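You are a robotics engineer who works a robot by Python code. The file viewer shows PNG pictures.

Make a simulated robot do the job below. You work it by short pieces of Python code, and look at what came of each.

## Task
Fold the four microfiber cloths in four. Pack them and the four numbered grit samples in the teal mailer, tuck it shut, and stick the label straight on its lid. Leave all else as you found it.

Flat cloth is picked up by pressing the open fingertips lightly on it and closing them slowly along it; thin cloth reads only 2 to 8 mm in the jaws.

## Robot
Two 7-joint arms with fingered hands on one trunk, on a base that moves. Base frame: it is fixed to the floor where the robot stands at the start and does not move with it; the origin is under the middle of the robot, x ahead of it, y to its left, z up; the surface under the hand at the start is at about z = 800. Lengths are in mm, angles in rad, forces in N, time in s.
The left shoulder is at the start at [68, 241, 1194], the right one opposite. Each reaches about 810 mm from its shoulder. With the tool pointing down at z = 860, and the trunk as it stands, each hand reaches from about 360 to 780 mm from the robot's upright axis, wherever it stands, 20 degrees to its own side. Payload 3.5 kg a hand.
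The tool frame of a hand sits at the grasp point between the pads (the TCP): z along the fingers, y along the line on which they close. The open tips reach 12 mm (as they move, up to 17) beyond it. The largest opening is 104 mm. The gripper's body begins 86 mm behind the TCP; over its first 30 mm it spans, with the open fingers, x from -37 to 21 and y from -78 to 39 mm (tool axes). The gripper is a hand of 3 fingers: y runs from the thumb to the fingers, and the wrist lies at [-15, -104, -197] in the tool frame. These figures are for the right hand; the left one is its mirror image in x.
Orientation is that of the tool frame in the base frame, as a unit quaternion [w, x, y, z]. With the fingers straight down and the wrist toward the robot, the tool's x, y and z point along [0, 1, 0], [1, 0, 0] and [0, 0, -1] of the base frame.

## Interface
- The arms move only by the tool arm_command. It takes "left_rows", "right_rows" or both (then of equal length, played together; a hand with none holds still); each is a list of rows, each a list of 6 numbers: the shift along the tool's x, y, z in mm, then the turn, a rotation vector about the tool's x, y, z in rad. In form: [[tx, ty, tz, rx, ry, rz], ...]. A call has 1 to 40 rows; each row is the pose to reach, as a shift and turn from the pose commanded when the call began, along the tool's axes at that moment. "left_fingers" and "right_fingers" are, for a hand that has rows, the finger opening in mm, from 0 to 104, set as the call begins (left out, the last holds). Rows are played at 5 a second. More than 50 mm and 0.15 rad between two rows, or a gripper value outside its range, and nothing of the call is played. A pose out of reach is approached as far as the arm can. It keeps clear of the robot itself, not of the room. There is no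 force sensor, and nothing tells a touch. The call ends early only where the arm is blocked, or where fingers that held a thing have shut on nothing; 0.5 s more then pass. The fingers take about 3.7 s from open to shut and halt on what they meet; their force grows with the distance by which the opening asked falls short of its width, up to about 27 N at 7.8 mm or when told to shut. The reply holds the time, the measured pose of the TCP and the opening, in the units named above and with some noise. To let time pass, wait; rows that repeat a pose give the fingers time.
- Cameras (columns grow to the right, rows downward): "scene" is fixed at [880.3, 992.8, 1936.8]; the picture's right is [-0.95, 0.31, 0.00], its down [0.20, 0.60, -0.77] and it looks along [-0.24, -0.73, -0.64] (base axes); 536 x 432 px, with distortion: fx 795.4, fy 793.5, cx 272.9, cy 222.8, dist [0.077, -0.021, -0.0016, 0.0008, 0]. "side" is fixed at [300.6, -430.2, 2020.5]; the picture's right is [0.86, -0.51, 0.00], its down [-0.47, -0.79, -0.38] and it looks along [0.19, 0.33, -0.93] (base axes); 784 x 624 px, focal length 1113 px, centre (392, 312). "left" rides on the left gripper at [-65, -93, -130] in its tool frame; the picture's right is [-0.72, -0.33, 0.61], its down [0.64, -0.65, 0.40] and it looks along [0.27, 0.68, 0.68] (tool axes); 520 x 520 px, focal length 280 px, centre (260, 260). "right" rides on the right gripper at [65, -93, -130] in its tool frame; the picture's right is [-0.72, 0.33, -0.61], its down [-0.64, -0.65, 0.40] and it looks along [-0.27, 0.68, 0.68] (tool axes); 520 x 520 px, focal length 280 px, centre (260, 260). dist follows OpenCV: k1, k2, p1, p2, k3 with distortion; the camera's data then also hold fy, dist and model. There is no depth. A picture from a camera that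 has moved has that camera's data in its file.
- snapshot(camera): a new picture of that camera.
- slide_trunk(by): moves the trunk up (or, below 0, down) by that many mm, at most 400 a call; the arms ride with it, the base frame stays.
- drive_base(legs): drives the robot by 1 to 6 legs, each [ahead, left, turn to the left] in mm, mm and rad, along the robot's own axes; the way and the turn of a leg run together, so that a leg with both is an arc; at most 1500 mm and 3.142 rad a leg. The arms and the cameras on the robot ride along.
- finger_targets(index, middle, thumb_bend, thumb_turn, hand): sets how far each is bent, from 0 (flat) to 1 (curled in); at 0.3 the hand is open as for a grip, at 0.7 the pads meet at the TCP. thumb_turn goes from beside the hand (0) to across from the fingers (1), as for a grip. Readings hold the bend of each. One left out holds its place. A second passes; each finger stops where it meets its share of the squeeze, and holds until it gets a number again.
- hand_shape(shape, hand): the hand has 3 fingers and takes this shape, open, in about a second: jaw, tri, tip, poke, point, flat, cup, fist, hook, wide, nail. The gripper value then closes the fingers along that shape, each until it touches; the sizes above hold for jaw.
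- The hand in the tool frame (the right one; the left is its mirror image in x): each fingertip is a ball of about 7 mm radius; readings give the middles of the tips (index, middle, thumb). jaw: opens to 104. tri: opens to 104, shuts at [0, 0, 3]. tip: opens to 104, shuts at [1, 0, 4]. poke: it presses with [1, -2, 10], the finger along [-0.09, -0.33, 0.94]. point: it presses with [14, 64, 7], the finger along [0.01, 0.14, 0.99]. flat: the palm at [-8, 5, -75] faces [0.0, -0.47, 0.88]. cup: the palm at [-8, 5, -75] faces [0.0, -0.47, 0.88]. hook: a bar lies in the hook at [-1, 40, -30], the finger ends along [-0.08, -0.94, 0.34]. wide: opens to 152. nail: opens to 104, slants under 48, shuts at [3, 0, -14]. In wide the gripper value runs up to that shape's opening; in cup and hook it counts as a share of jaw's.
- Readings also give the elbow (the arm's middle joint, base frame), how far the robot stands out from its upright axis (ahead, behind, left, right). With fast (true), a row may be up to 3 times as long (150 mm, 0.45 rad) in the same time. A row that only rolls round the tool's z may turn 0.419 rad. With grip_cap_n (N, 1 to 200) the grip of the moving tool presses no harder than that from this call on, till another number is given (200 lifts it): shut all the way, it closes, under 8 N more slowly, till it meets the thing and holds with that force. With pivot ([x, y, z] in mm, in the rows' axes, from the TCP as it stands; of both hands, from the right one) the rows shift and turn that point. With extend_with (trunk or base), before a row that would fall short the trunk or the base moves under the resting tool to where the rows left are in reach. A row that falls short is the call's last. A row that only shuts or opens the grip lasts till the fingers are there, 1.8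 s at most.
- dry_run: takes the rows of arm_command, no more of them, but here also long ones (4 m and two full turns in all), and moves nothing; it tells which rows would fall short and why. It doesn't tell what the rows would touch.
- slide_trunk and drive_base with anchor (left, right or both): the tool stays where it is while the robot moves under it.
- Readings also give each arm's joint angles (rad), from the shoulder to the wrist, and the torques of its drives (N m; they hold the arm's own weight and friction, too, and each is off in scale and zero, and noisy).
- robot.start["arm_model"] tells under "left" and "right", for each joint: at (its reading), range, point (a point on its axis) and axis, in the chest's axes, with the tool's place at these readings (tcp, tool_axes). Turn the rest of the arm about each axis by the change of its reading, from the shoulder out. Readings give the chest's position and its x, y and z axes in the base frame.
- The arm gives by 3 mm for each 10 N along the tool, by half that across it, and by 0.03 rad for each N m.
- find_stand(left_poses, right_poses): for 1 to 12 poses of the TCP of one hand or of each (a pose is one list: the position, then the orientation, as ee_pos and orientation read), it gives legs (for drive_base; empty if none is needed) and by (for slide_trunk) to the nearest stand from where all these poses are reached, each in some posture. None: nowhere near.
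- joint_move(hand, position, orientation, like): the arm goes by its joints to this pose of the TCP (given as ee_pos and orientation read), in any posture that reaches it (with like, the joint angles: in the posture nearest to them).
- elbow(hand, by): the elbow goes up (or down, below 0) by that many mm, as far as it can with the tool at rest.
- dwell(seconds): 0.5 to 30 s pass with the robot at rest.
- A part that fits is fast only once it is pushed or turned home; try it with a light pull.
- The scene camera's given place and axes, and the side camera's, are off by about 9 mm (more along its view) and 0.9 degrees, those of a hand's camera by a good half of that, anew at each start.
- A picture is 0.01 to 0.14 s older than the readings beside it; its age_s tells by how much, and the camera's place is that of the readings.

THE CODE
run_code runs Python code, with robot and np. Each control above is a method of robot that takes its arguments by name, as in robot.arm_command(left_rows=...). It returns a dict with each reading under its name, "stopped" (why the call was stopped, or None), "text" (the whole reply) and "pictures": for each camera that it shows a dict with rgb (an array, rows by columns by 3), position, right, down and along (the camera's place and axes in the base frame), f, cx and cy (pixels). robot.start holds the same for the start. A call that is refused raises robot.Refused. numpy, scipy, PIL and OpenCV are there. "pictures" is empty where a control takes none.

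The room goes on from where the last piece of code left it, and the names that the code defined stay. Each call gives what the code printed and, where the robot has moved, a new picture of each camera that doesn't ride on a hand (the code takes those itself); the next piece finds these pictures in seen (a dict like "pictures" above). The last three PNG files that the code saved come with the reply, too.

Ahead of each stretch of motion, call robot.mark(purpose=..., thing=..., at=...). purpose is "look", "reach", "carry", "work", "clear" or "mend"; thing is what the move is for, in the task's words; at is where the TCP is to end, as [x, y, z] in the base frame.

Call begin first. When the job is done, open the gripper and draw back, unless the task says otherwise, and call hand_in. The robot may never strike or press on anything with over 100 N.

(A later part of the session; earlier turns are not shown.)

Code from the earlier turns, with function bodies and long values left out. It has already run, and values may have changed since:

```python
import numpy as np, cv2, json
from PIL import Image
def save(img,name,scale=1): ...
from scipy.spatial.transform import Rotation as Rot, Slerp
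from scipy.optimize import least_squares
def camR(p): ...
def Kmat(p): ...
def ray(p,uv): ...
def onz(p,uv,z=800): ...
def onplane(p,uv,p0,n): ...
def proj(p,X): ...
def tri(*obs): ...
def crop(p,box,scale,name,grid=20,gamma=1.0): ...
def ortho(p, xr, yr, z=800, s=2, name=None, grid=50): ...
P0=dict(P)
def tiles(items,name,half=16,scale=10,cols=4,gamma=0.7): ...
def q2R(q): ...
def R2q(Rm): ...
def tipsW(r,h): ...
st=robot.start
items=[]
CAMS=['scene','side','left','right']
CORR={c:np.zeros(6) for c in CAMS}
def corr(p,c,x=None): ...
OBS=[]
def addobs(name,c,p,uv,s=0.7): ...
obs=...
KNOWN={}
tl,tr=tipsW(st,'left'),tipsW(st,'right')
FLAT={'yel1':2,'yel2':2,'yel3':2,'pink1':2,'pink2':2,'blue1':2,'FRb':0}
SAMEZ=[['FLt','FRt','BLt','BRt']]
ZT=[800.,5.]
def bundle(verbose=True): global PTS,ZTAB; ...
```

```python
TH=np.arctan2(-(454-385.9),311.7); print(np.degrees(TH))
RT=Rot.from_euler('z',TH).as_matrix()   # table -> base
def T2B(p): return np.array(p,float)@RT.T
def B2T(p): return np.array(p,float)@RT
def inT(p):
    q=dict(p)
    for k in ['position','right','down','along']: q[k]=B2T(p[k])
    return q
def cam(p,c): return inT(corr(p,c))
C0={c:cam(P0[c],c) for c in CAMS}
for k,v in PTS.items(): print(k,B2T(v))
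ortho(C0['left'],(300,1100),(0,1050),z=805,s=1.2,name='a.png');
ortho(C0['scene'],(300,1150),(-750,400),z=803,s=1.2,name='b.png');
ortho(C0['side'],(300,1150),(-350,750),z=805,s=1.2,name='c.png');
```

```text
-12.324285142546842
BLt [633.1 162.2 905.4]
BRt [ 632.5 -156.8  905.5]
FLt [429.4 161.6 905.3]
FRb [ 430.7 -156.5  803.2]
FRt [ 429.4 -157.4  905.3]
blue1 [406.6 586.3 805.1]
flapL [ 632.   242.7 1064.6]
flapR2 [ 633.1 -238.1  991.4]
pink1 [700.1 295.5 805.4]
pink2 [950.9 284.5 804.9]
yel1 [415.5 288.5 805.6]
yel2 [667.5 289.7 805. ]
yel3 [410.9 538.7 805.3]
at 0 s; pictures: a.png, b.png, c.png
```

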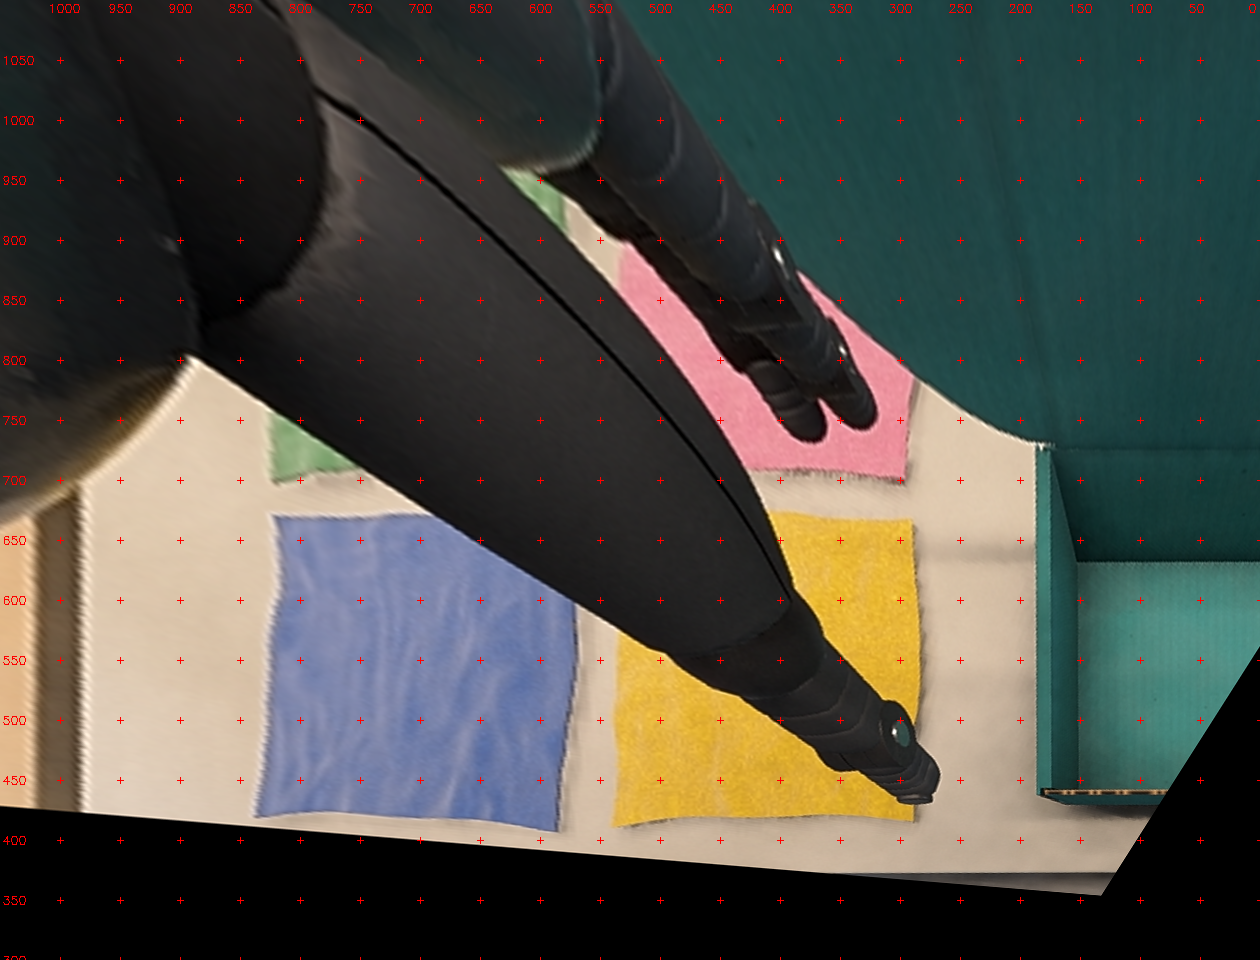

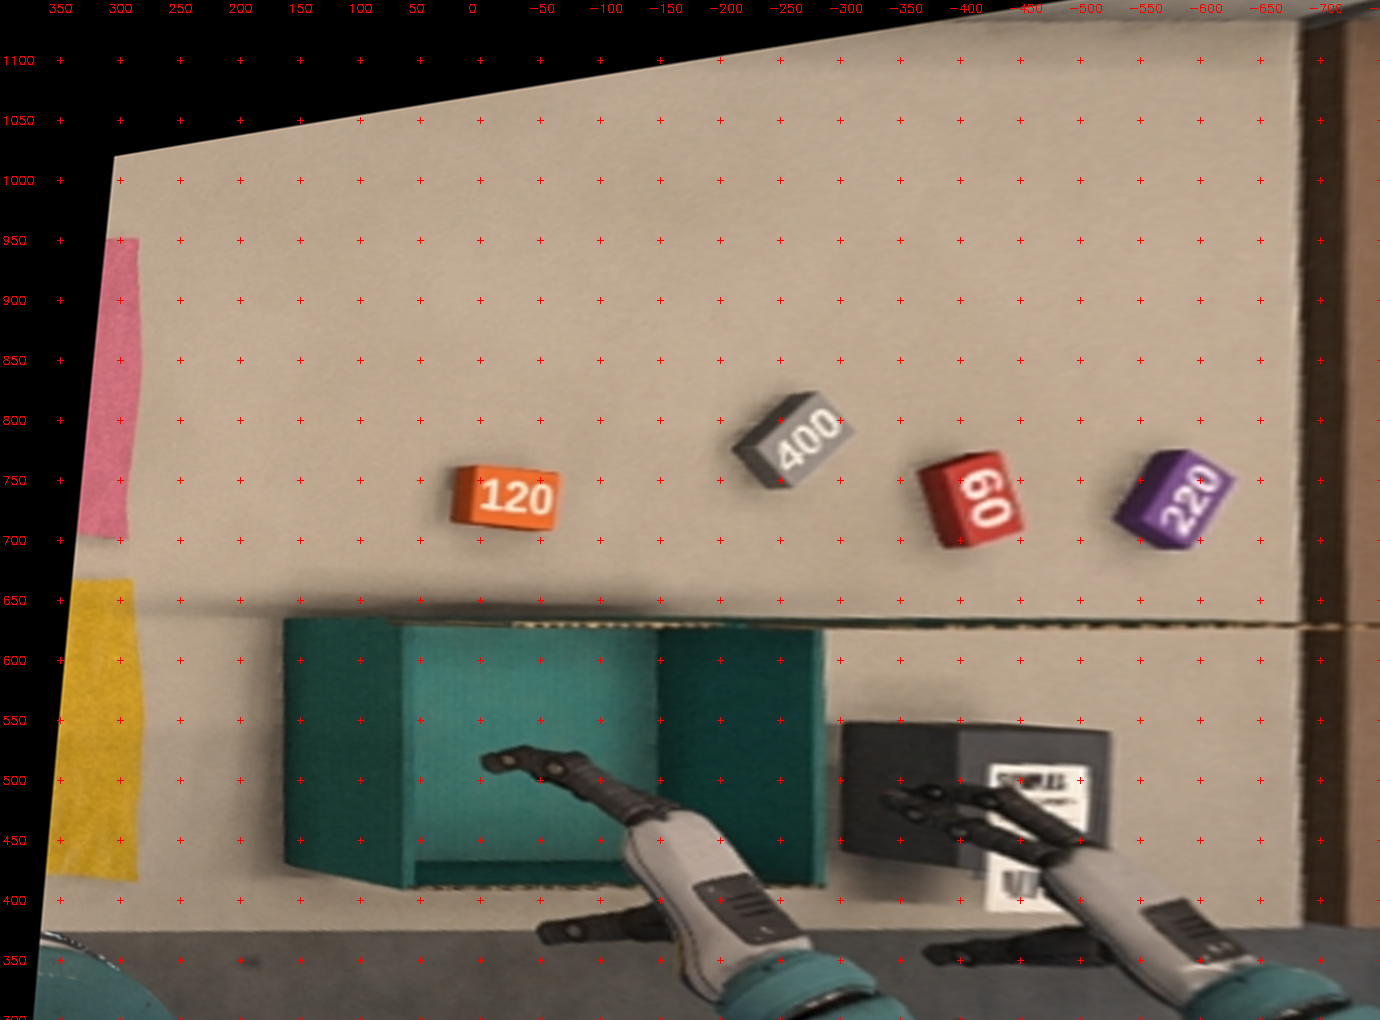

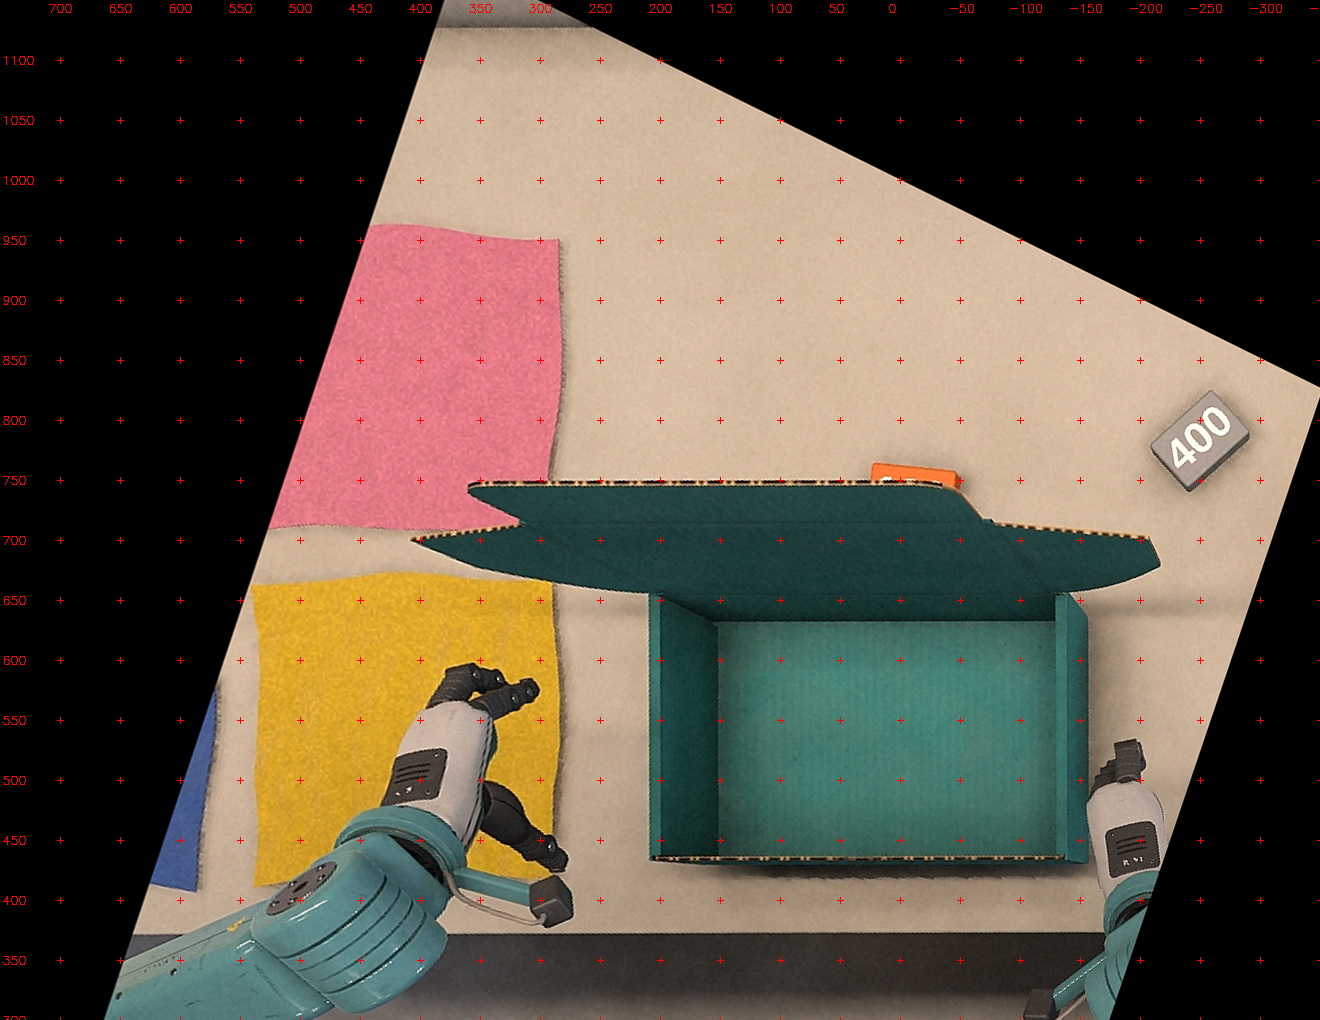

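```python
R0=np.array([[0,1,0],[1,0,0],[0,0,-1.]]).T  # columns tool x,y,z (in T frame: natural)
def ori(yaw=0,pitch=0,roll=0):
    # degrees, T frame. yaw about z; pitch>0 tips the fingers' z axis toward the finger side (+y tool); roll about tool y
    return Rot.from_euler('z',yaw,degrees=True).as_matrix()@R0@Rot.from_euler('x',-pitch,degrees=True).as_matrix()@Rot.from_euler('y',roll,degrees=True).as_matrix()
print(ori(0,30)[:,2],ori(90)[:,1],ori(0,0,30)[:,2])
def poseB(p,Rm): return [float(v) for v in T2B(p)]+R2q(RT@Rm)
def fs(l,r):
    kw={}
    if l: kw['left_poses']=[poseB(*a) for a in l]
    if r: kw['right_poses']=[poseB(*a) for a in r]
    return robot.find_stand(**kw)
o=ori()
print(fs([((826,493,815),o),((826,493,960),o),((540,493,815),o)],[((826,333,815),o),((826,333,960),o),((540,333,815),o)]))
print(fs([((826,493,815),o),((826,785,815),o),((540,493,815),o)],[((826,333,815),o),((826,625,815),o),((540,333,815),o)]))
# base disc
for uv in [(232,600),(215,545),(180,503),(130,480)]: print(onz(C0['side'],uv,300),onz(C0['side'],uv,200))
crop(P0['side'],(0,380,330,624),3.5,'a.png',gamma=0.5)
crop(P0['scene'],(330,0,536,432),3,'b.png',gamma=0.6);
```

```text
[ 0.5  0.  -0.9] [0. 1. 0.] [ 0.   0.5 -0.9]
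{'stopped': None, 'text': 'legs: [[300.0, 375.0, 0.0], [0.0, 0.0, -0.262]]\nby: 0.0', 'legs': [[300.0, 375.0, 0.0], [0.0, 0.0, -0.262]], 'by': 0.0, 'pictures': {}}
{'stopped': None, 'text': 'legs: None\nby: None', 'legs': None, 'by': None, 'pictures': {}}
[244.7 -57.3 300. ] [236.4 -40.  200. ]
[242.3  29.8 300. ] [233.8  52.3 200. ]
[208.2 109.4 300. ] [197.7 136.5 200. ]
[143.7 169.3 300. ] [129.4 199.9 200. ]
at 0 s; pictures: scene, side, a.png, b.png
```

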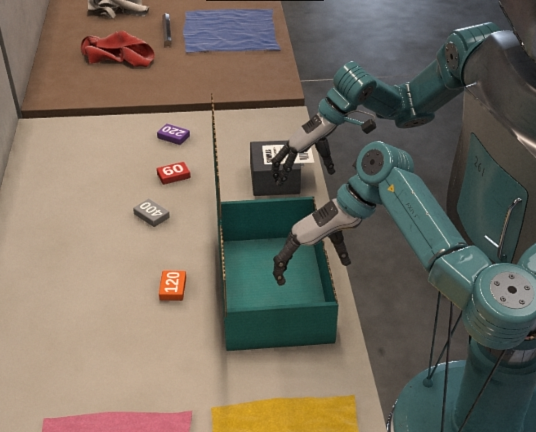

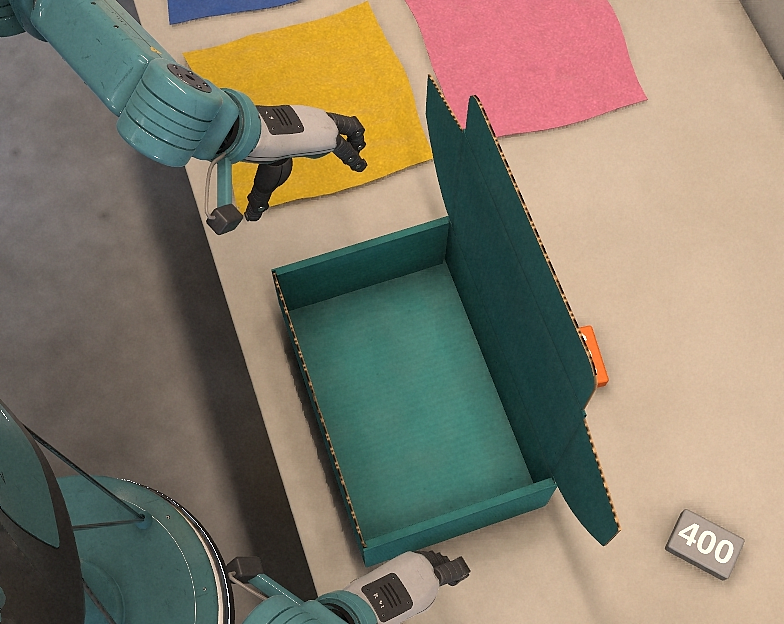

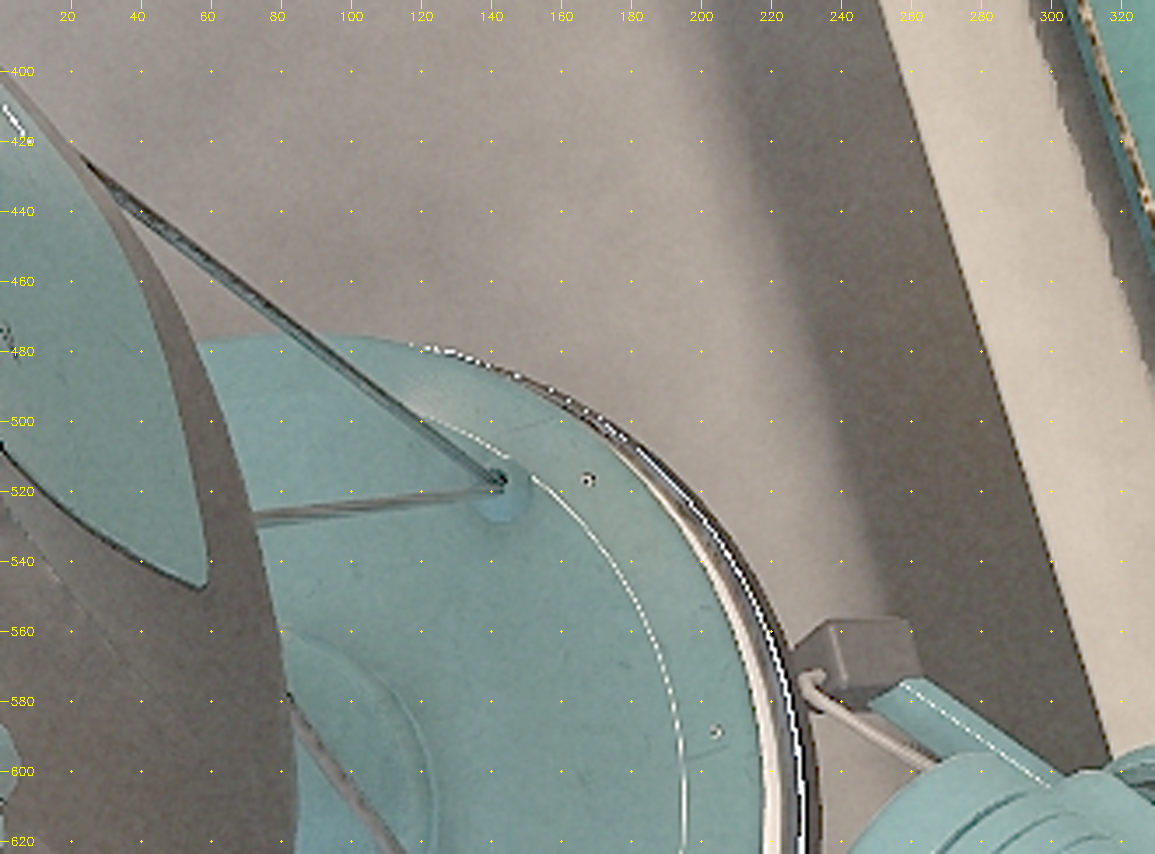

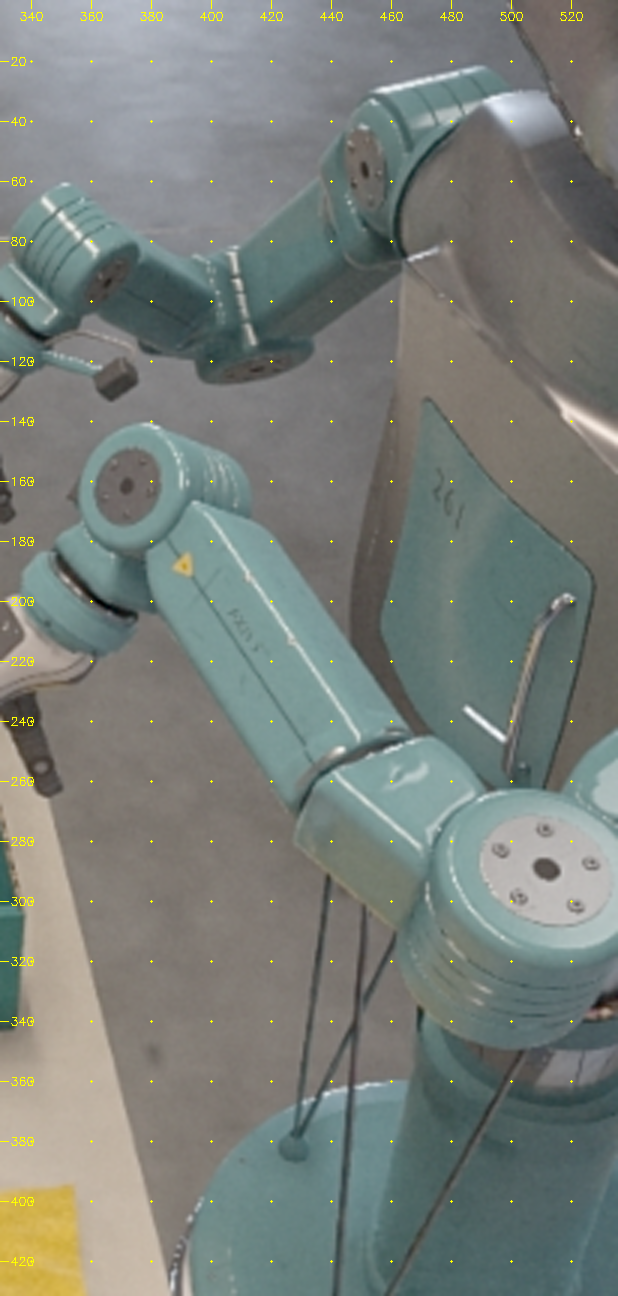

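```python
AM=robot.start['arm_model']
def rodr(a,t):
    K=np.array([[0,-a[2],a[1]],[a[2],0,-a[0]],[-a[1],a[0],0]]);return np.eye(3)+np.sin(t)*K+(1-np.cos(t))*K@K
AX={h:np.array(AM[h]['axis'])/np.linalg.norm(AM[h]['axis'],axis=1)[:,None] for h in AM}
def fk(h,q):
    m=AM[h];Rm=np.eye(3);t=np.zeros(3);pts=[];axs=[]
    for i in range(7):
        p=np.array(m['point'][i]);pts.append(Rm@p+t);axs.append(Rm@AX[h][i])
        Ri=rodr(AX[h][i],q[i]-m['at'][i]);t=Rm@(p-Ri@p)+t;Rm=Rm@Ri
    return Rm@np.array(m['tcp'])+t,Rm@np.array(m['tool_axes']).T,np.array(pts),np.array(axs)
def chestT(bx,by,yaw=0,dz=0,pitch=0.135,dx=0):
    Rz=Rot.from_euler('z',yaw,degrees=True).as_matrix()
    return np.array([bx,by,0])+Rz@np.array([46.5+dx,0,1196.8+dz]),Rz@Rot.from_euler('y',pitch).as_matrix()
def ik(h,p,Rm,ch,q0=None,it=60,mg=0.05):
    c,Rc=ch;pl=Rc.T@(np.array(p,float)-c);Rl=Rc.T@Rm
    rg=np.array(AM[h]['range']);lo,hi=rg[:,0]+mg,rg[:,1]-mg
    q=np.array(AM[h]['at'] if q0 is None else q0,float)
    for k in range(it):
        t,Rt,pts,axs=fk(h,q)
        e=np.concatenate([(pl-t)/200,Rot.from_matrix(Rl@Rt.T).as_rotvec()])
        if np.linalg.norm(e)<1e-3: break
        J=np.vstack([np.cross(axs,t-pts).T/200,axs.T])
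        for rep in range(3):
            dq=J.T@np.linalg.solve(J@J.T+0.002*np.eye(6),e)
            b=((q<=lo+1e-6)&(dq<0))|((q>=hi-1e-6)&(dq>0))
            if not b.any(): break
            J[:,b]=0
        dq*=min(1,0.3/(np.abs(dq).max()+1e-9));q=np.clip(q+dq,lo,hi)
    return q,np.linalg.norm(e)*200,pts@Rc.T+c
def feas(h,p,Rm,ch):
    best=None
    for q0 in [AM['left']['at'] if h=='left' else [1.53,.48,1.28,1.96,-.86,-1.69,1.32],AM['right']['at'] if h=='right' else [.07,.69,-.09,2.49,-.57,-1.67,-.48],[.8,.6,0,1.5,0,-1,0]]:
        q,e,pts=ik(h,p,Rm,ch,q0)
        if best is None or e<best[1]: best=(q,e)
        if e<1: break
    return best
print(fk('right',st['right_joint angles'])[:2])
for dz in [0,-100]:
  ch=chestT(0,0,0,dz)
  for yaw,z in [(0,817),(0,950),(90,817),(90,950)]:
    print('dz',dz,'yaw',yaw,'z',z,' right hand; cols y=150..-550')
    for x in [300,380,460,540,620,660,700,740]:
        print(x,''.join('#' if feas('right',(x,y,z),ori(yaw),ch)[1]<1 else '.' for y in range(150,-551,-50)))
```

```text
(array([ 372.7, -302.9, -229.2]), array([[-0. ,  1. ,  0.1],
       [ 1. ,  0. ,  0. ],
       [ 0. ,  0.1, -1. ]]))
dz 0 yaw 0 z 817  right hand; cols y=150..-550
300 ######....#####
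380 ###############
460 ###############
540 ###############
620 ..#############
660 ...##########..
700 .....######....
740 ...............
dz 0 yaw 0 z 950  right hand; cols y=150..-550
300 ####........###
380 ######....#####
460 ###############
540 ###############
620 .##############
660 ..############.
700 ...##########..
740 ......####.....
dz 0 yaw 90 z 817  right hand; cols y=150..-550
300 ###############
380 ###############
460 ##############.
540 .###########...
620 ...............
660 ...............
700 ...............
740 ...............
dz 0 yaw 90 z 950  right hand; cols y=150..-550
300 ###############
380 ###############
460 ###############
540 #############..
620 ....#####......
660 ...............
700 ...............
740 ...............
dz -100 yaw 0 z 817  right hand; cols y=150..-550
300 ####........###
380 ######....#####
460 ###############
540 ###############
620 .##############
660 ..############.
700 ...##########..
740 ......####.....
dz -100 yaw 0 z 950  right hand; cols y=150..-550
300 ####........###
380 ######....#####
460 ###############
540 ###############
620 .##############
660 ..############.
700 ...##########..
740 ......####.....
dz -100 yaw 90 z 817  right hand; cols y=150..-550
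300 ###############
380 ###############
460 ##############.
540 ############...
620 ....####.......
660 ...............
700 ...............
740 ...............
dz -100 yaw 90 z 950  right hand; cols y=150..-550
300 ###############
380 ###############
460 ##############.
540 #############..
620 ....#####......
660 ...............
700 ...............
740 ...............
at 0 s; pictures: none, as the robot has not moved
```

```python
HS=['left','right']
LAST={'r':st}
def meas(h,r=None):
    r=r or LAST['r']; return B2T(r[h+'_ee_pos']),RT.T@q2R(r[h+'_orientation'])
def snap(c):
    r=robot.snapshot(camera=c)
    if 'left_ee_pos' in r: LAST['r']=r
    raw=r['pictures'][c]; q=cam(raw,c); q['raw']={k:v for k,v in raw.items() if k!='rgb'}; q['cam']=c; q['r']=r; return q
def avg(n=4):
    rs=[robot.snapshot(camera='scene') for _ in range(n)]; LAST['r']=rs[-1]
    return {h:(np.mean([meas(h,r)[0] for r in rs],0),Rot.from_matrix([meas(h,r)[1] for r in rs]).mean().as_matrix()) for h in HS},rs
CMD={}
def sync(hs=HS):
    a,_=avg()
    for h in hs: CMD[h]=a[h]
def baseT(r=None):
    x,y,t=(r or LAST['r'])['robot x, y, heading']; return np.array([*B2T([x,y,0])[:2],np.degrees(t-TH)])
def chestNow(r=None):
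    r=r or LAST['r']; return B2T(r['chest position']),RT.T@np.array(r['chest axes']).T
def show(r=None):
    r=r or LAST['r']
    print('t',r['t'],'stopped',r['stopped'],'base',baseT(r),'chest',chestNow(r)[0],'pitch %.3f'%r['chest axes'][2][0] if 0 else 'pitch %.3f'%np.arcsin(-r['chest axes'][0][2]))
    for h in HS:
        p,Rm=meas(h,r); e=p-CMD[h][0]; er=np.degrees(Rot.from_matrix(Rm@CMD[h][1].T).as_rotvec())
        print(' ',h,p,'err',e,er,'open',r[h+'_opening'],'tips',r[h+'_fingertips'],'elbow',B2T(r[h+'_elbow']))
def path(start,wps,step=35,rstep=0.11,n=None,ease=True,rnd=0.0):
    # wps: list of (p,R); returns dense list of poses, corners rounded by smoothing
    pts=[start]+[(np.array(p,float),Rm) for p,Rm in wps]
    d=[max(np.linalg.norm(b[0]-a[0])/step,Rot.from_matrix(a[1].T@b[1]).magnitude()/rstep,1e-3) for a,b in zip(pts,pts[1:])]
    s=np.concatenate([[0],np.cumsum(d)]);Ltot=s[-1]
    if n is None: n=max(1,int(np.ceil(Ltot+(1.5 if ease and Ltot>1 else 0))))
    w=np.ones(n)
    if ease and n>=4: w[0]=0.5;w[-1]=0.3;w[-2]=0.7
    u=np.cumsum(w)/w.sum()*Ltot;u[-1]=Ltot
    sl=Slerp(s,Rot.from_matrix([a[1] for a in pts]));Pp=np.array([a[0] for a in pts])
    f=lambda t:np.array([np.interp(t,s,Pp[:,k]) for k in range(3)])
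    out=[]
    for t in u:
        r_=min(rnd,t,Ltot-t)
        p=np.mean([f(t+a) for a in np.linspace(-r_,r_,7)],0)
        out.append((p,sl(min(t,Ltot)).as_matrix()))
    return out
def torows(h,poses):
    p0,Rm=CMD[h]; return [[float(v) for v in np.concatenate([Rm.T@(np.array(p)-p0),Rot.from_matrix(Rm.T@Rr).as_rotvec()])] for p,Rr in poses]
def play(left=None,right=None,lf=None,rf=None,dry=False,quiet=False,**kw):
    ps={h:list(v) for h,v in (('left',left),('right',right)) if v is not None}
    n=max(len(v) for v in ps.values())
    for h in ps: ps[h]+= [ps[h][-1]]*(n-len(ps[h]))
    a={h+'_rows':torows(h,ps[h]) for h in ps}
    if dry:
        r=robot.dry_run(**a); print('dry:',r['text'][:600]); return r
    if lf is not None: a['left_fingers']=float(lf)
    if rf is not None: a['right_fingers']=float(rf)
    r=robot.arm_command(**a,**kw); LAST['r']=r
    for h in ps: CMD[h]=(np.array(ps[h][-1][0],float),ps[h][-1][1])
    if r['stopped']:
        print('STOPPED',r['text'][:700])
    if not quiet: show(r)
    return r
def go(left=None,right=None,step=35,rstep=0.11,rnd=0.8,n=None,**kw):
    w={h:v for h,v in (('left',left),('right',right)) if v is not None}
    n=n or max(len(path(CMD[h],w[h],step,rstep)) for h in w)
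    return play(**{h:path(CMD[h],w[h],step,rstep,n=n,rnd=rnd) for h in w},**kw)
def mark(purpose,thing,at): robot.mark(purpose=purpose,thing=thing,at=[float(round(v,1)) for v in T2B(at)])
def leg_to(x,y,yaw):
    b=baseT();th=np.radians(yaw-b[2]);d=Rot.from_euler('z',-(np.radians(b[2])+th/2)).as_matrix()[:2,:2]@(np.array([x,y])-b[:2])
    if abs(th)>1e-6: d=d*(th/2)/np.sin(th/2)
    return [float(d[0]),float(d[1]),float(th)]
def drive(x,y,yaw,**kw):
    r=robot.drive_base(legs=[leg_to(x,y,yaw)],**kw);LAST['r']=r
    if r['stopped']: print('STOPPED',r['text'][:500])
    sync();show();return r
a,rs=avg(6)
print([r['right_ee_pos'] for r in rs],[r['robot x, y, heading'] for r in rs],[r['right_joint torques'] for r in rs],[r['t'] for r in rs])
for h in HS: CMD[h]=a[h]
show()
tgt=B2T([450,-247,990])
mark('reach','yellow microfiber cloth',(510,313,990))
go(right=[(CMD['right'][0]+[0,0,45],CMD['right'][1]),(tgt,RT.T@ori(8))],rf=38)
drive(60,560,0);
```

```text
Traceback (most recent call last):
  File "code9", line 74, in <module>
    a,rs=avg(6)
         ~~~^^^
  File "code9", line 12, in avg
    return {h:(np.mean([meas(h,r)[0] for r in rs],0),Rot.from_matrix([meas(h,r)[1] for r in rs]).mean().as_matrix()) for h in HS},rs
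                        ~~~~^^^^^
  File "code9", line 5, in meas
    r=r or LAST['r']; return B2T(r[h+'_ee_pos']),RT.T@q2R(r[h+'_orientation'])
                                 ~^^^^^^^^^^^^^
KeyError: 'left_ee_pos'
at 0 s; pictures: none, as the robot has not moved
```

```python
r=robot.snapshot(camera='right');print(r.keys(),r['text'])
for i in range(4):
    p=robot.snapshot(camera='right')['pictures']['right'];print(p['position'].tolist(),p['along'].tolist())
```

```text
dict_keys(['stopped', 'text', 'taken', 'pictures']) taken
[292.9, -238.7, 1048.7] [0.6823, -0.267, -0.6806]
[292.9, -238.7, 1048.7] [0.6823, -0.267, -0.6806]
[292.9, -238.7, 1048.7] [0.6823, -0.267, -0.6806]
[292.9, -238.7, 1048.7] [0.6823, -0.267, -0.6806]
at 0 s; pictures: none, as the robot has not moved
```

```python
def snap(c):
    raw=robot.snapshot(camera=c)['pictures'][c]; q=cam(raw,c); q['raw']={k:v for k,v in raw.items() if k!='rgb'}; q['cam']=c; q['r']=LAST['r']; return q
def sync(hs=HS):
    for h in hs: CMD[h]=meas(h)
sync();show()
tgt=B2T([450,-247,990])
mark('reach','yellow microfiber cloth',(510,313,990))
go(right=[(CMD['right'][0]+[0,0,45],CMD['right'][1]),(tgt,RT.T@ori(8))],rf=38)
drive(60,560,0);
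Lc,Rc_=snap('left'),snap('right')
save(np.hstack([Lc['rgb'],Rc_['rgb']]),'a.png',1.5)
ortho(Lc,(350,1050),(200,1000),z=805,s=1.3,name='b.png');
```

```text
Traceback (most recent call last):
  File "code11", line 6, in <module>
    sync();show()
    ~~~~^^
  File "code11", line 5, in sync
    for h in hs: CMD[h]=meas(h)
                        ~~~~^^^
  File "code9", line 5, in meas
    r=r or LAST['r']; return B2T(r[h+'_ee_pos']),RT.T@q2R(r[h+'_orientation'])
                                 ~^^^^^^^^^^^^^
KeyError: 'left_ee_pos'
at 0 s; pictures: none, as the robot has not moved
```

```python
LAST['r']=st
sync();show()
tgt=B2T([450,-247,990])
mark('reach','yellow microfiber cloth',(510,313,990))
go(right=[(CMD['right'][0]+[0,0,45],CMD['right'][1]),(tgt,RT.T@ori(8))],rf=38)
drive(60,560,0);
Lc,Rc_=snap('left'),snap('right')
save(np.hstack([Lc['rgb'],Rc_['rgb']]),'a.png',1.5)
ortho(Lc,(350,1050),(200,1000),z=805,s=1.3,name='b.png');
```

```text
t 0.0 stopped None base [ 1.8  1.1 12.4] chest [  47.4   10.4 1196.8] pitch 0.135
  left [ 483.6  184.2 1022.6] err [0. 0. 0.] [0. 0. 0.] open 103.7 tips [[-6.5, 58.2, 2.9], [11.2, 59.0, 4.5], [-0.6, -59.8, 1.9]] elbow [ 260.8  422.4 1154. ]
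  right [ 442.9 -213.5  919.5] err [0. 0. 0.] [0. 0. 0.] open 103.7 tips [[6.7, 58.4, 2.9], [-11.1, 58.7, 4.0], [-0.9, -59.5, 1.6]] elbow [ 172.  -407.7  962. ]
t 1.7 stopped None base [ 1.8  1.1 12.4] chest [  47.5   10.3 1196.8] pitch 0.135
  left [ 483.7  184.  1022.6] err [ 0.  -0.2  0. ] [0. 0. 0.] open 103.7 tips [[-6.5, 58.2, 2.9], [11.2, 59.0, 4.5], [-0.6, -59.8, 1.9]] elbow [ 260.8  422.4 1154. ]
  right [ 492.3 -145.5  990.1] err [-0.1 -0.2  0.1] [-0.   0.2  0.2] open 34.3 tips [[6.7, 18.4, 2.6], [-10.9, 23.9, 2.4], [0.9, -16.0, 1.2]] elbow [ 294.8 -389.  1015. ]
t 5.2 stopped None base [ 59.3 559.4  -0.2] chest [ 108.3  562.3 1196.8] pitch 0.135
  left [ 571.9  637.  1022.5] err [0. 0. 0.] [0. 0. 0.] open 103.7 tips [[-6.5, 58.2, 2.9], [11.2, 59.0, 4.5], [-0.6, -59.8, 1.9]] elbow [ 406.7  916.9 1154. ]
  right [508.4 313.5 990.3] err [0. 0. 0.] [0. 0. 0.] open 38.4 tips [[5.2, 26.7, 3.7], [-11.1, 25.9, 3.7], [0.1, -26.3, 3.6]] elbow [ 262.9  117.8 1015. ]
at 5 s; pictures: scene, side, a.png, b.png
```

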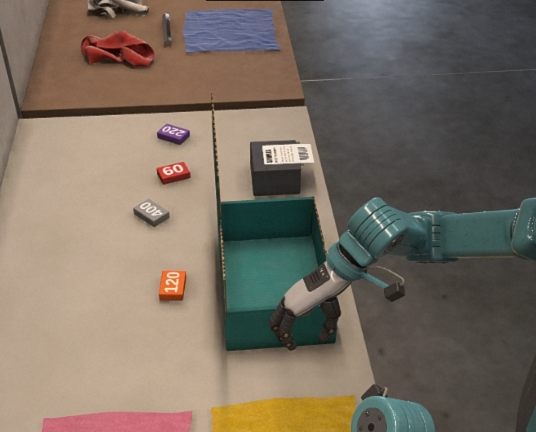

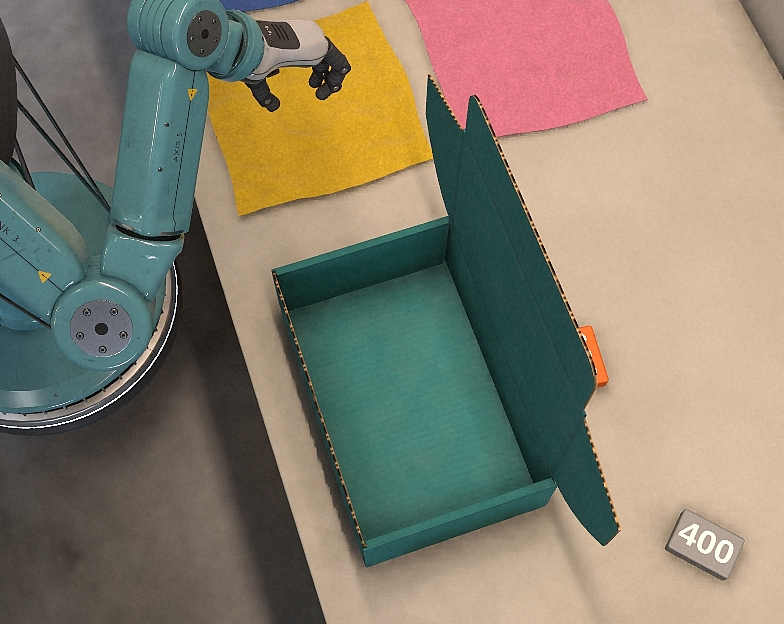

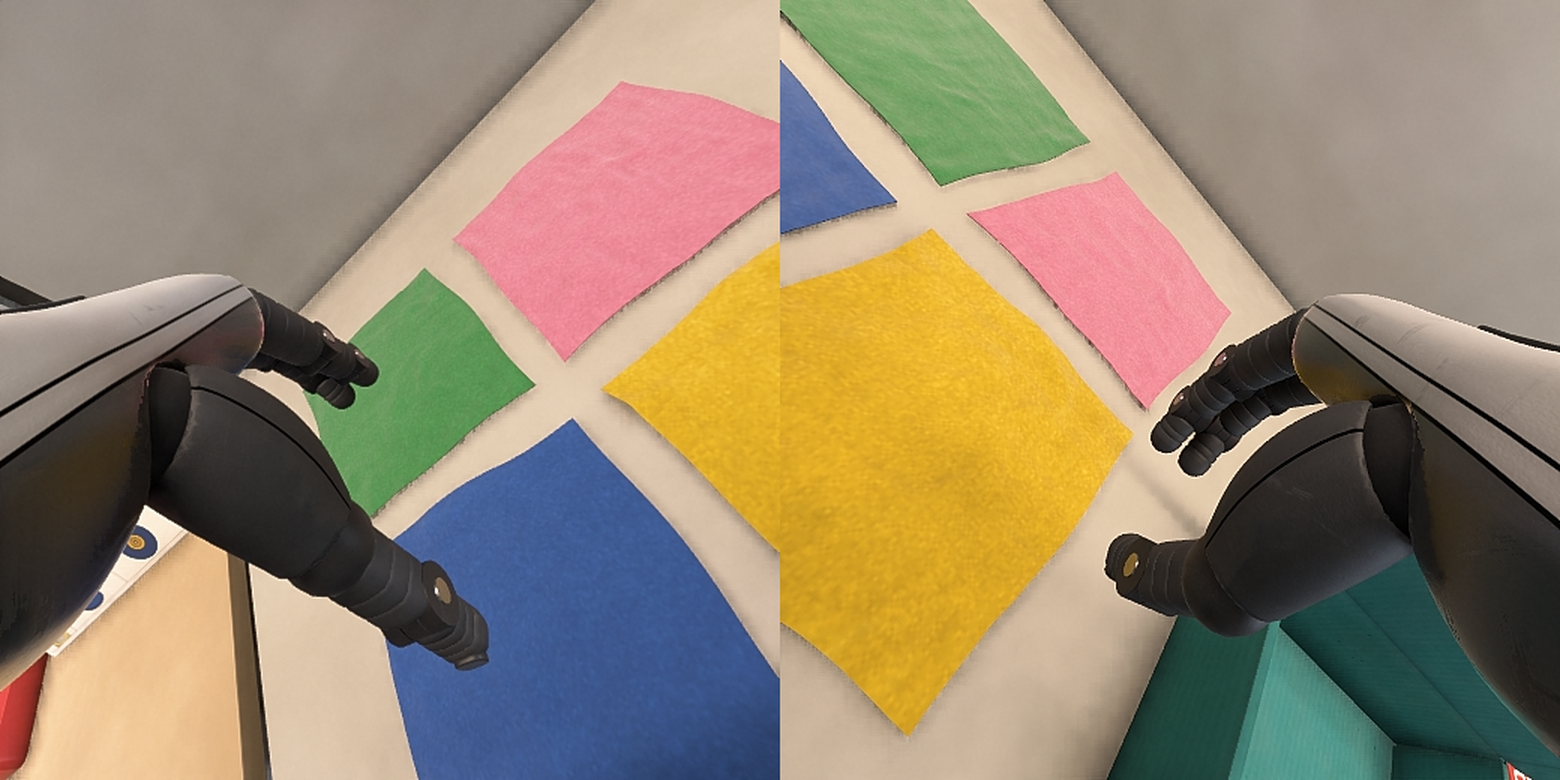

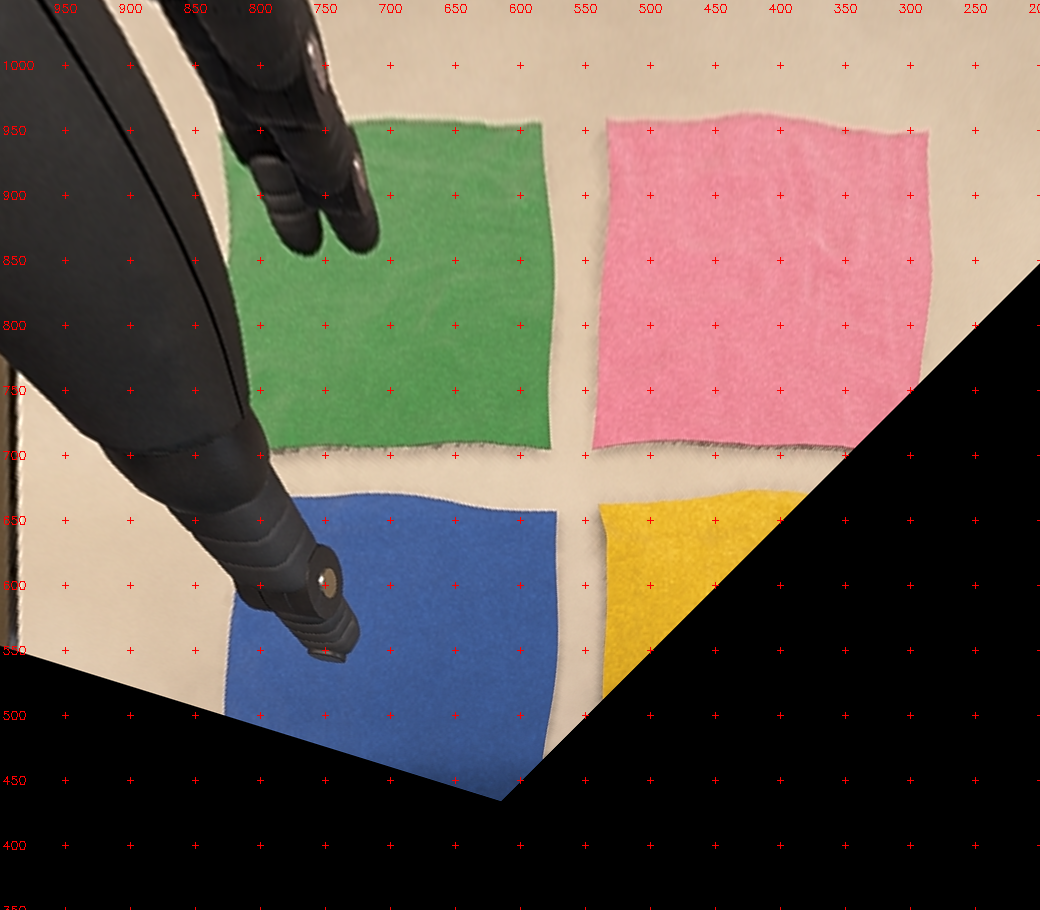

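```python
Dn=snap('side')
new={'yel4':[(Lc,(402,260)),(Rc_,(101.3,152)),(Dn,(366.5,1.5))],
'blue2':[(Lc,(382,279)),(Rc_,(77.3,134.7))],
'green1':[(Lc,(357,256.6)),(Rc_,(106.7,124))],
'green2':[(Lc,(283.3,178.6)),(Rc_,(206,94))],
'pink4':[(Lc,(377,240)),(Rc_,(124.7,142))],
'pink3':[(Lc,(302,160)),(Rc_,(224,114.7))],
'pink2':[(Lc,(414,54.6)),(Rc_,(300.7,208.7))],
'pink1':[(Rc_,(244.7,272.7))],
'yel2':[(Rc_,(235.3,288.7))],
'yel1':[(Rc_,(85.3,490.7)),(Dn,(238.5,215.5))]}
items=[o for v in new.values() for o in v]
tr=tipsW(LAST['r'],'right')
items+=[(Rc_,proj(Rc_,B2T(t))) for t in tr]+[(Dn,proj(Dn,B2T(t))) for t in tr[[0,2]]]
tiles(items,'a.png',half=12,scale=10,cols=5)
```

```text
at 5 s; pictures: a.png
```

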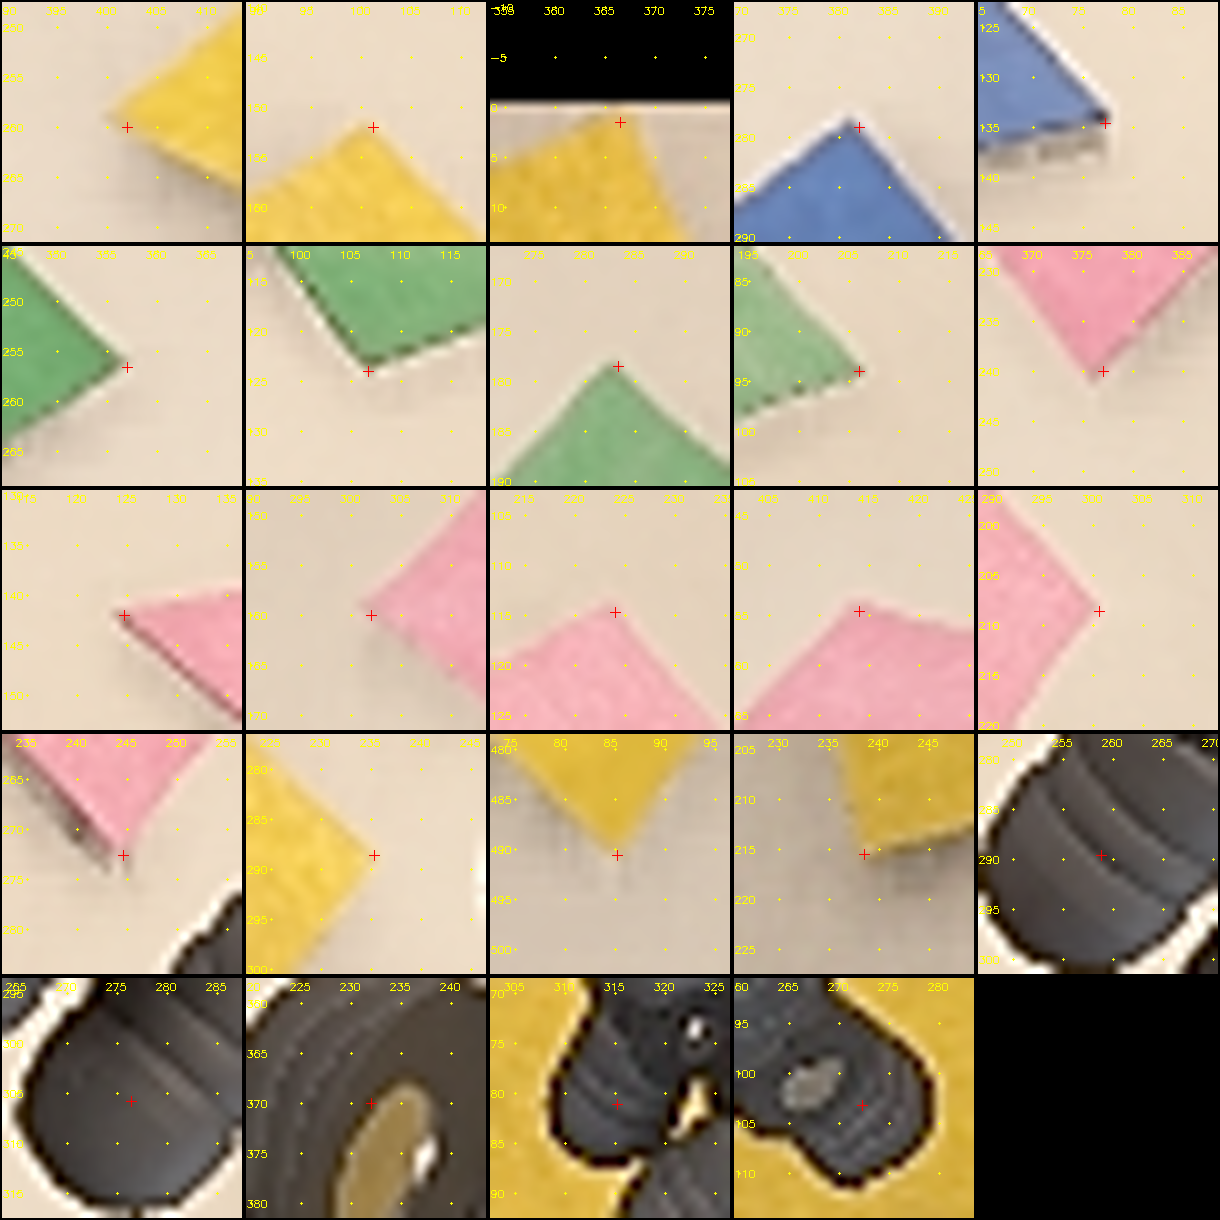

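```python
new={'yel4':[(Lc,(399.7,259)),(Rc_,(100.8,151.2)),(Dn,(367,-0.5))],
'blue2':[(Lc,(381.2,278)),(Rc_,(77.8,134.2))],
'green1':[(Lc,(356.3,256)),(Rc_,(106.5,123.8))],
'green2':[(Lc,(282.7,178.0)),(Rc_,(206.3,93.8))],
'pink4':[(Lc,(376,241)),(Rc_,(123.7,141.5))],
'pink3':[(Lc,(300.7,159.2)),(Rc_,(223.5,113.8))],
'pink2':[(Lc,(413.5,53.5)),(Rc_,(300.0,208.3))],
'pink1':[(Rc_,(244.3,273))],
'yel2':[(Rc_,(235.0,288.4))],
'yel1':[(Rc_,(85.2,490.7)),(Dn,(238.7,215.8))]}
for k,v in new.items():
    FLAT[k]=2
    for p,uv in v: addobs(k,p['cam'],p['raw'],uv,0.8)
KNOWN.update(ri2=tr[0],rm2=tr[1],rt2=tr[2])
addobs('ri2','right',Rc_['raw'],(257.5,290),1.2);addobs('rm2','right',Rc_['raw'],(276,306),1.2);addobs('ri2','side',Dn['raw'],(315,81),1.2);addobs('rt2','side',Dn['raw'],(272.3,103.5),1.5)
bundle()
for k,v in PTS.items(): print(k,B2T(v))
def recam(p):
    q=cam(dict(p['raw'],rgb=p['rgb']),p['cam']);q.update(raw=p['raw'],cam=p['cam'],r=p['r']);return q
C0={c:cam(P0[c],c) for c in CAMS}
Lc,Rc_,Dn=recam(Lc),recam(Rc_),recam(Dn)
HUE={'yellow':(22,8),'pink':(172,10),'blue':(110,12),'green':(62,16)}
def cmask(rgb,col):
    hsv=cv2.cvtColor(rgb,cv2.COLOR_RGB2HSV).astype(int);h0,dh=HUE[col]
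    d=np.abs((hsv[...,0]-h0+90)%180-90)
    smin={'yellow':135,'pink':60,'blue':70,'green':60}[col]
    return ((d<=dh)&(hsv[...,1]>smin)&(hsv[...,2]>50)).astype(np.uint8)
def outline(pics,col,xr,yr,z):
    m=None
    for p in pics:
        im=ortho(p,xr,yr,z=z,s=1,grid=0);k=cmask(im,col);m=k if m is None else m|k
    m=cv2.morphologyEx(m,cv2.MORPH_OPEN,np.ones((3,3),np.uint8))
    return m
def spans(m,xr,yr,ys):
    for y in ys:
        c=np.nonzero(m[:,int(yr[1]-y)])[0]
        if len(c): a,b=xr[1]-c.max()-1,xr[1]-c.min();print('  y',y,'x',a,b,'mid',(a+b)/2,'len',b-a)
xr,yr=(350,1050),(200,1000)
MS={}
for col,ys in [('yellow',[300,315,360,413,470,513,528]),('blue',[592,605,650,705,760,805,815]),('pink',[302,315,360,413,470,513,528]),('green',[590,605,650,705,760,800,812])]:
    MS[col]=outline([Lc,Rc_,C0['left'],C0['side']],col,xr,yr,ZTAB+2);print(col);spans(MS[col],xr,yr,ys)
```

```text
scene [ 0.3 -1.1  3.3] [0.27, 0.11, 0.55]
side [-0.2  1.4 18.5] [0.05, -0.39, 0.01]
left [1.7 1.2 5.5] [-0.05, -0.06, 0.16]
right [ 1.3 -5.9  9.8] [-0.26, -0.14, 0.12]
ztab 803.1959948018672 cost 18.79641019069537 64
big [('BRt', 'scene', [-1.8, -0.1])]
BLt [633.1 162.1 905.6]
BRt [ 633.1 -156.9  905.8]
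FLt [429.5 161.3 905.5]
FRb [ 431.4 -156.7  803.3]
FRt [ 429.7 -157.6  905.5]
blue1 [406.1 585.4 805.1]
blue2 [657.  571.3 805. ]
flapL [ 631.9  242.9 1064.6]
flapR2 [ 633.5 -238.1  992.1]
green1 [705.1 575.9 804.8]
green2 [956.1 583.6 805.2]
pink1 [700.  295.5 805.4]
pink2 [950.8 285.3 804.5]
pink3 [958.2 534.5 805.2]
pink4 [704.4 544.3 805.2]
yel1 [415.5 287.8 805.8]
yel2 [667.4 291.  804.9]
yel3 [410.6 537.8 805.3]
yel4 [662.2 540.5 806. ]
yellow
  y 300 x 416 667 mid 541.5 len 251
  y 315 x 418 666 mid 542.0 len 248
  y 360 x 421 668 mid 544.5 len 247
  y 413 x 419 673 mid 546.0 len 254
  y 470 x 419 667 mid 543.0 len 248
  y 513 x 414 664 mid 539.0 len 250
  y 528 x 412 664 mid 538.0 len 252
blue
  y 592 x 407 656 mid 531.5 len 249
  y 605 x 410 657 mid 533.5 len 247
  y 650 x 418 663 mid 540.5 len 245
  y 705 x 419 670 mid 544.5 len 251
  y 760 x 454 667 mid 560.5 len 213
  y 805 x 424 601 mid 512.5 len 177
  y 815 x 496 591 mid 543.5 len 95
pink
  y 302 x 700 950 mid 825.0 len 250
  y 315 x 701 950 mid 825.5 len 249
  y 360 x 707 955 mid 831.0 len 248
  y 413 x 707 963 mid 835.0 len 256
  y 470 x 711 957 mid 834.0 len 246
  y 513 x 709 957 mid 833.0 len 248
  y 528 x 707 957 mid 832.0 len 250
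green
  y 590 x 706 953 mid 829.5 len 247
  y 605 x 708 951 mid 829.5 len 243
  y 650 x 710 955 mid 832.5 len 245
  y 705 x 706 956 mid 831.0 len 250
  y 760 x 707 949 mid 828.0 len 242
  y 800 x 720 901 mid 810.5 len 181
  y 812 x 705 923 mid 814.0 len 218
at 5 s; pictures: none, as the robot has not moved
```

```python
oL,oR=ori(-8),ori(8)
pl,pr=np.array([539,515,817.]),np.array([542,313,817.])
up=lambda p,z:np.array(p,float)+[0,0,z]
wl=[(up(pl,50),oL),(pl,oL)];wr=[(up(pr,50),oR),(pr,oR)]
go(left=wl,right=wr,dry=True)
mark('reach','yellow microfiber cloth',pr)
r=go(left=wl,right=wr,lf=40,rf=40,step=28)
print(r['left_joint torques'],r['right_joint torques'])
def both(name='a.png',sc=1.5,g=0.75):
    global Lc,Rc_
    Lc,Rc_=snap('left'),snap('right')
    save((255*(np.hstack([Lc['rgb'],Rc_['rgb']])/255.)**g).astype(np.uint8),name,sc)
both()
```

```text
dry: every row is in reach
left fingertips at the last pose, as now bent (base frame): [[689.0, 362.0, 814.0], [696.0, 378.0, 813.0], [581.0, 408.0, 815.0]]
right fingertips at the last pose, as now bent (base frame): [[623.0, 194.0, 813.0], [621.0, 177.0, 813.0], [570.0, 192.0, 814.0]]
t 7.8 stopped None base [ 59.3 559.8  -0.2] chest [ 108.3  562.4 1197.2] pitch 0.135
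  left [538.7 515.4 816.7] err [-0.3  0.4 -0.3] [ 0.2  0.1 -0. ] open 40.3 tips [[-6.1, 27.0, 3.8], [11.3, 27.8, 3.8], [0.2, -28.1, 3.0]] elbow [ 394.5  818.1 1050. ]
  right [542.2 313.1 816.9] err [ 0.2  0.1 -0.1] [-0.   0.2 -0.1] open 40.3 tips [[6.4, 26.9, 3.6], [-11.2, 27.3, 3.4], [-0.2, -28.2, 3.1]] elbow [206.  139.2 966. ]
[12.55, -1.89, 5.01, 3.18, -0.78, 0.18, 0.25] [6.75, 3.29, 2.92, 2.73, -0.22, 0.48, 0.08]
at 8 s; pictures: scene, side, a.png
```

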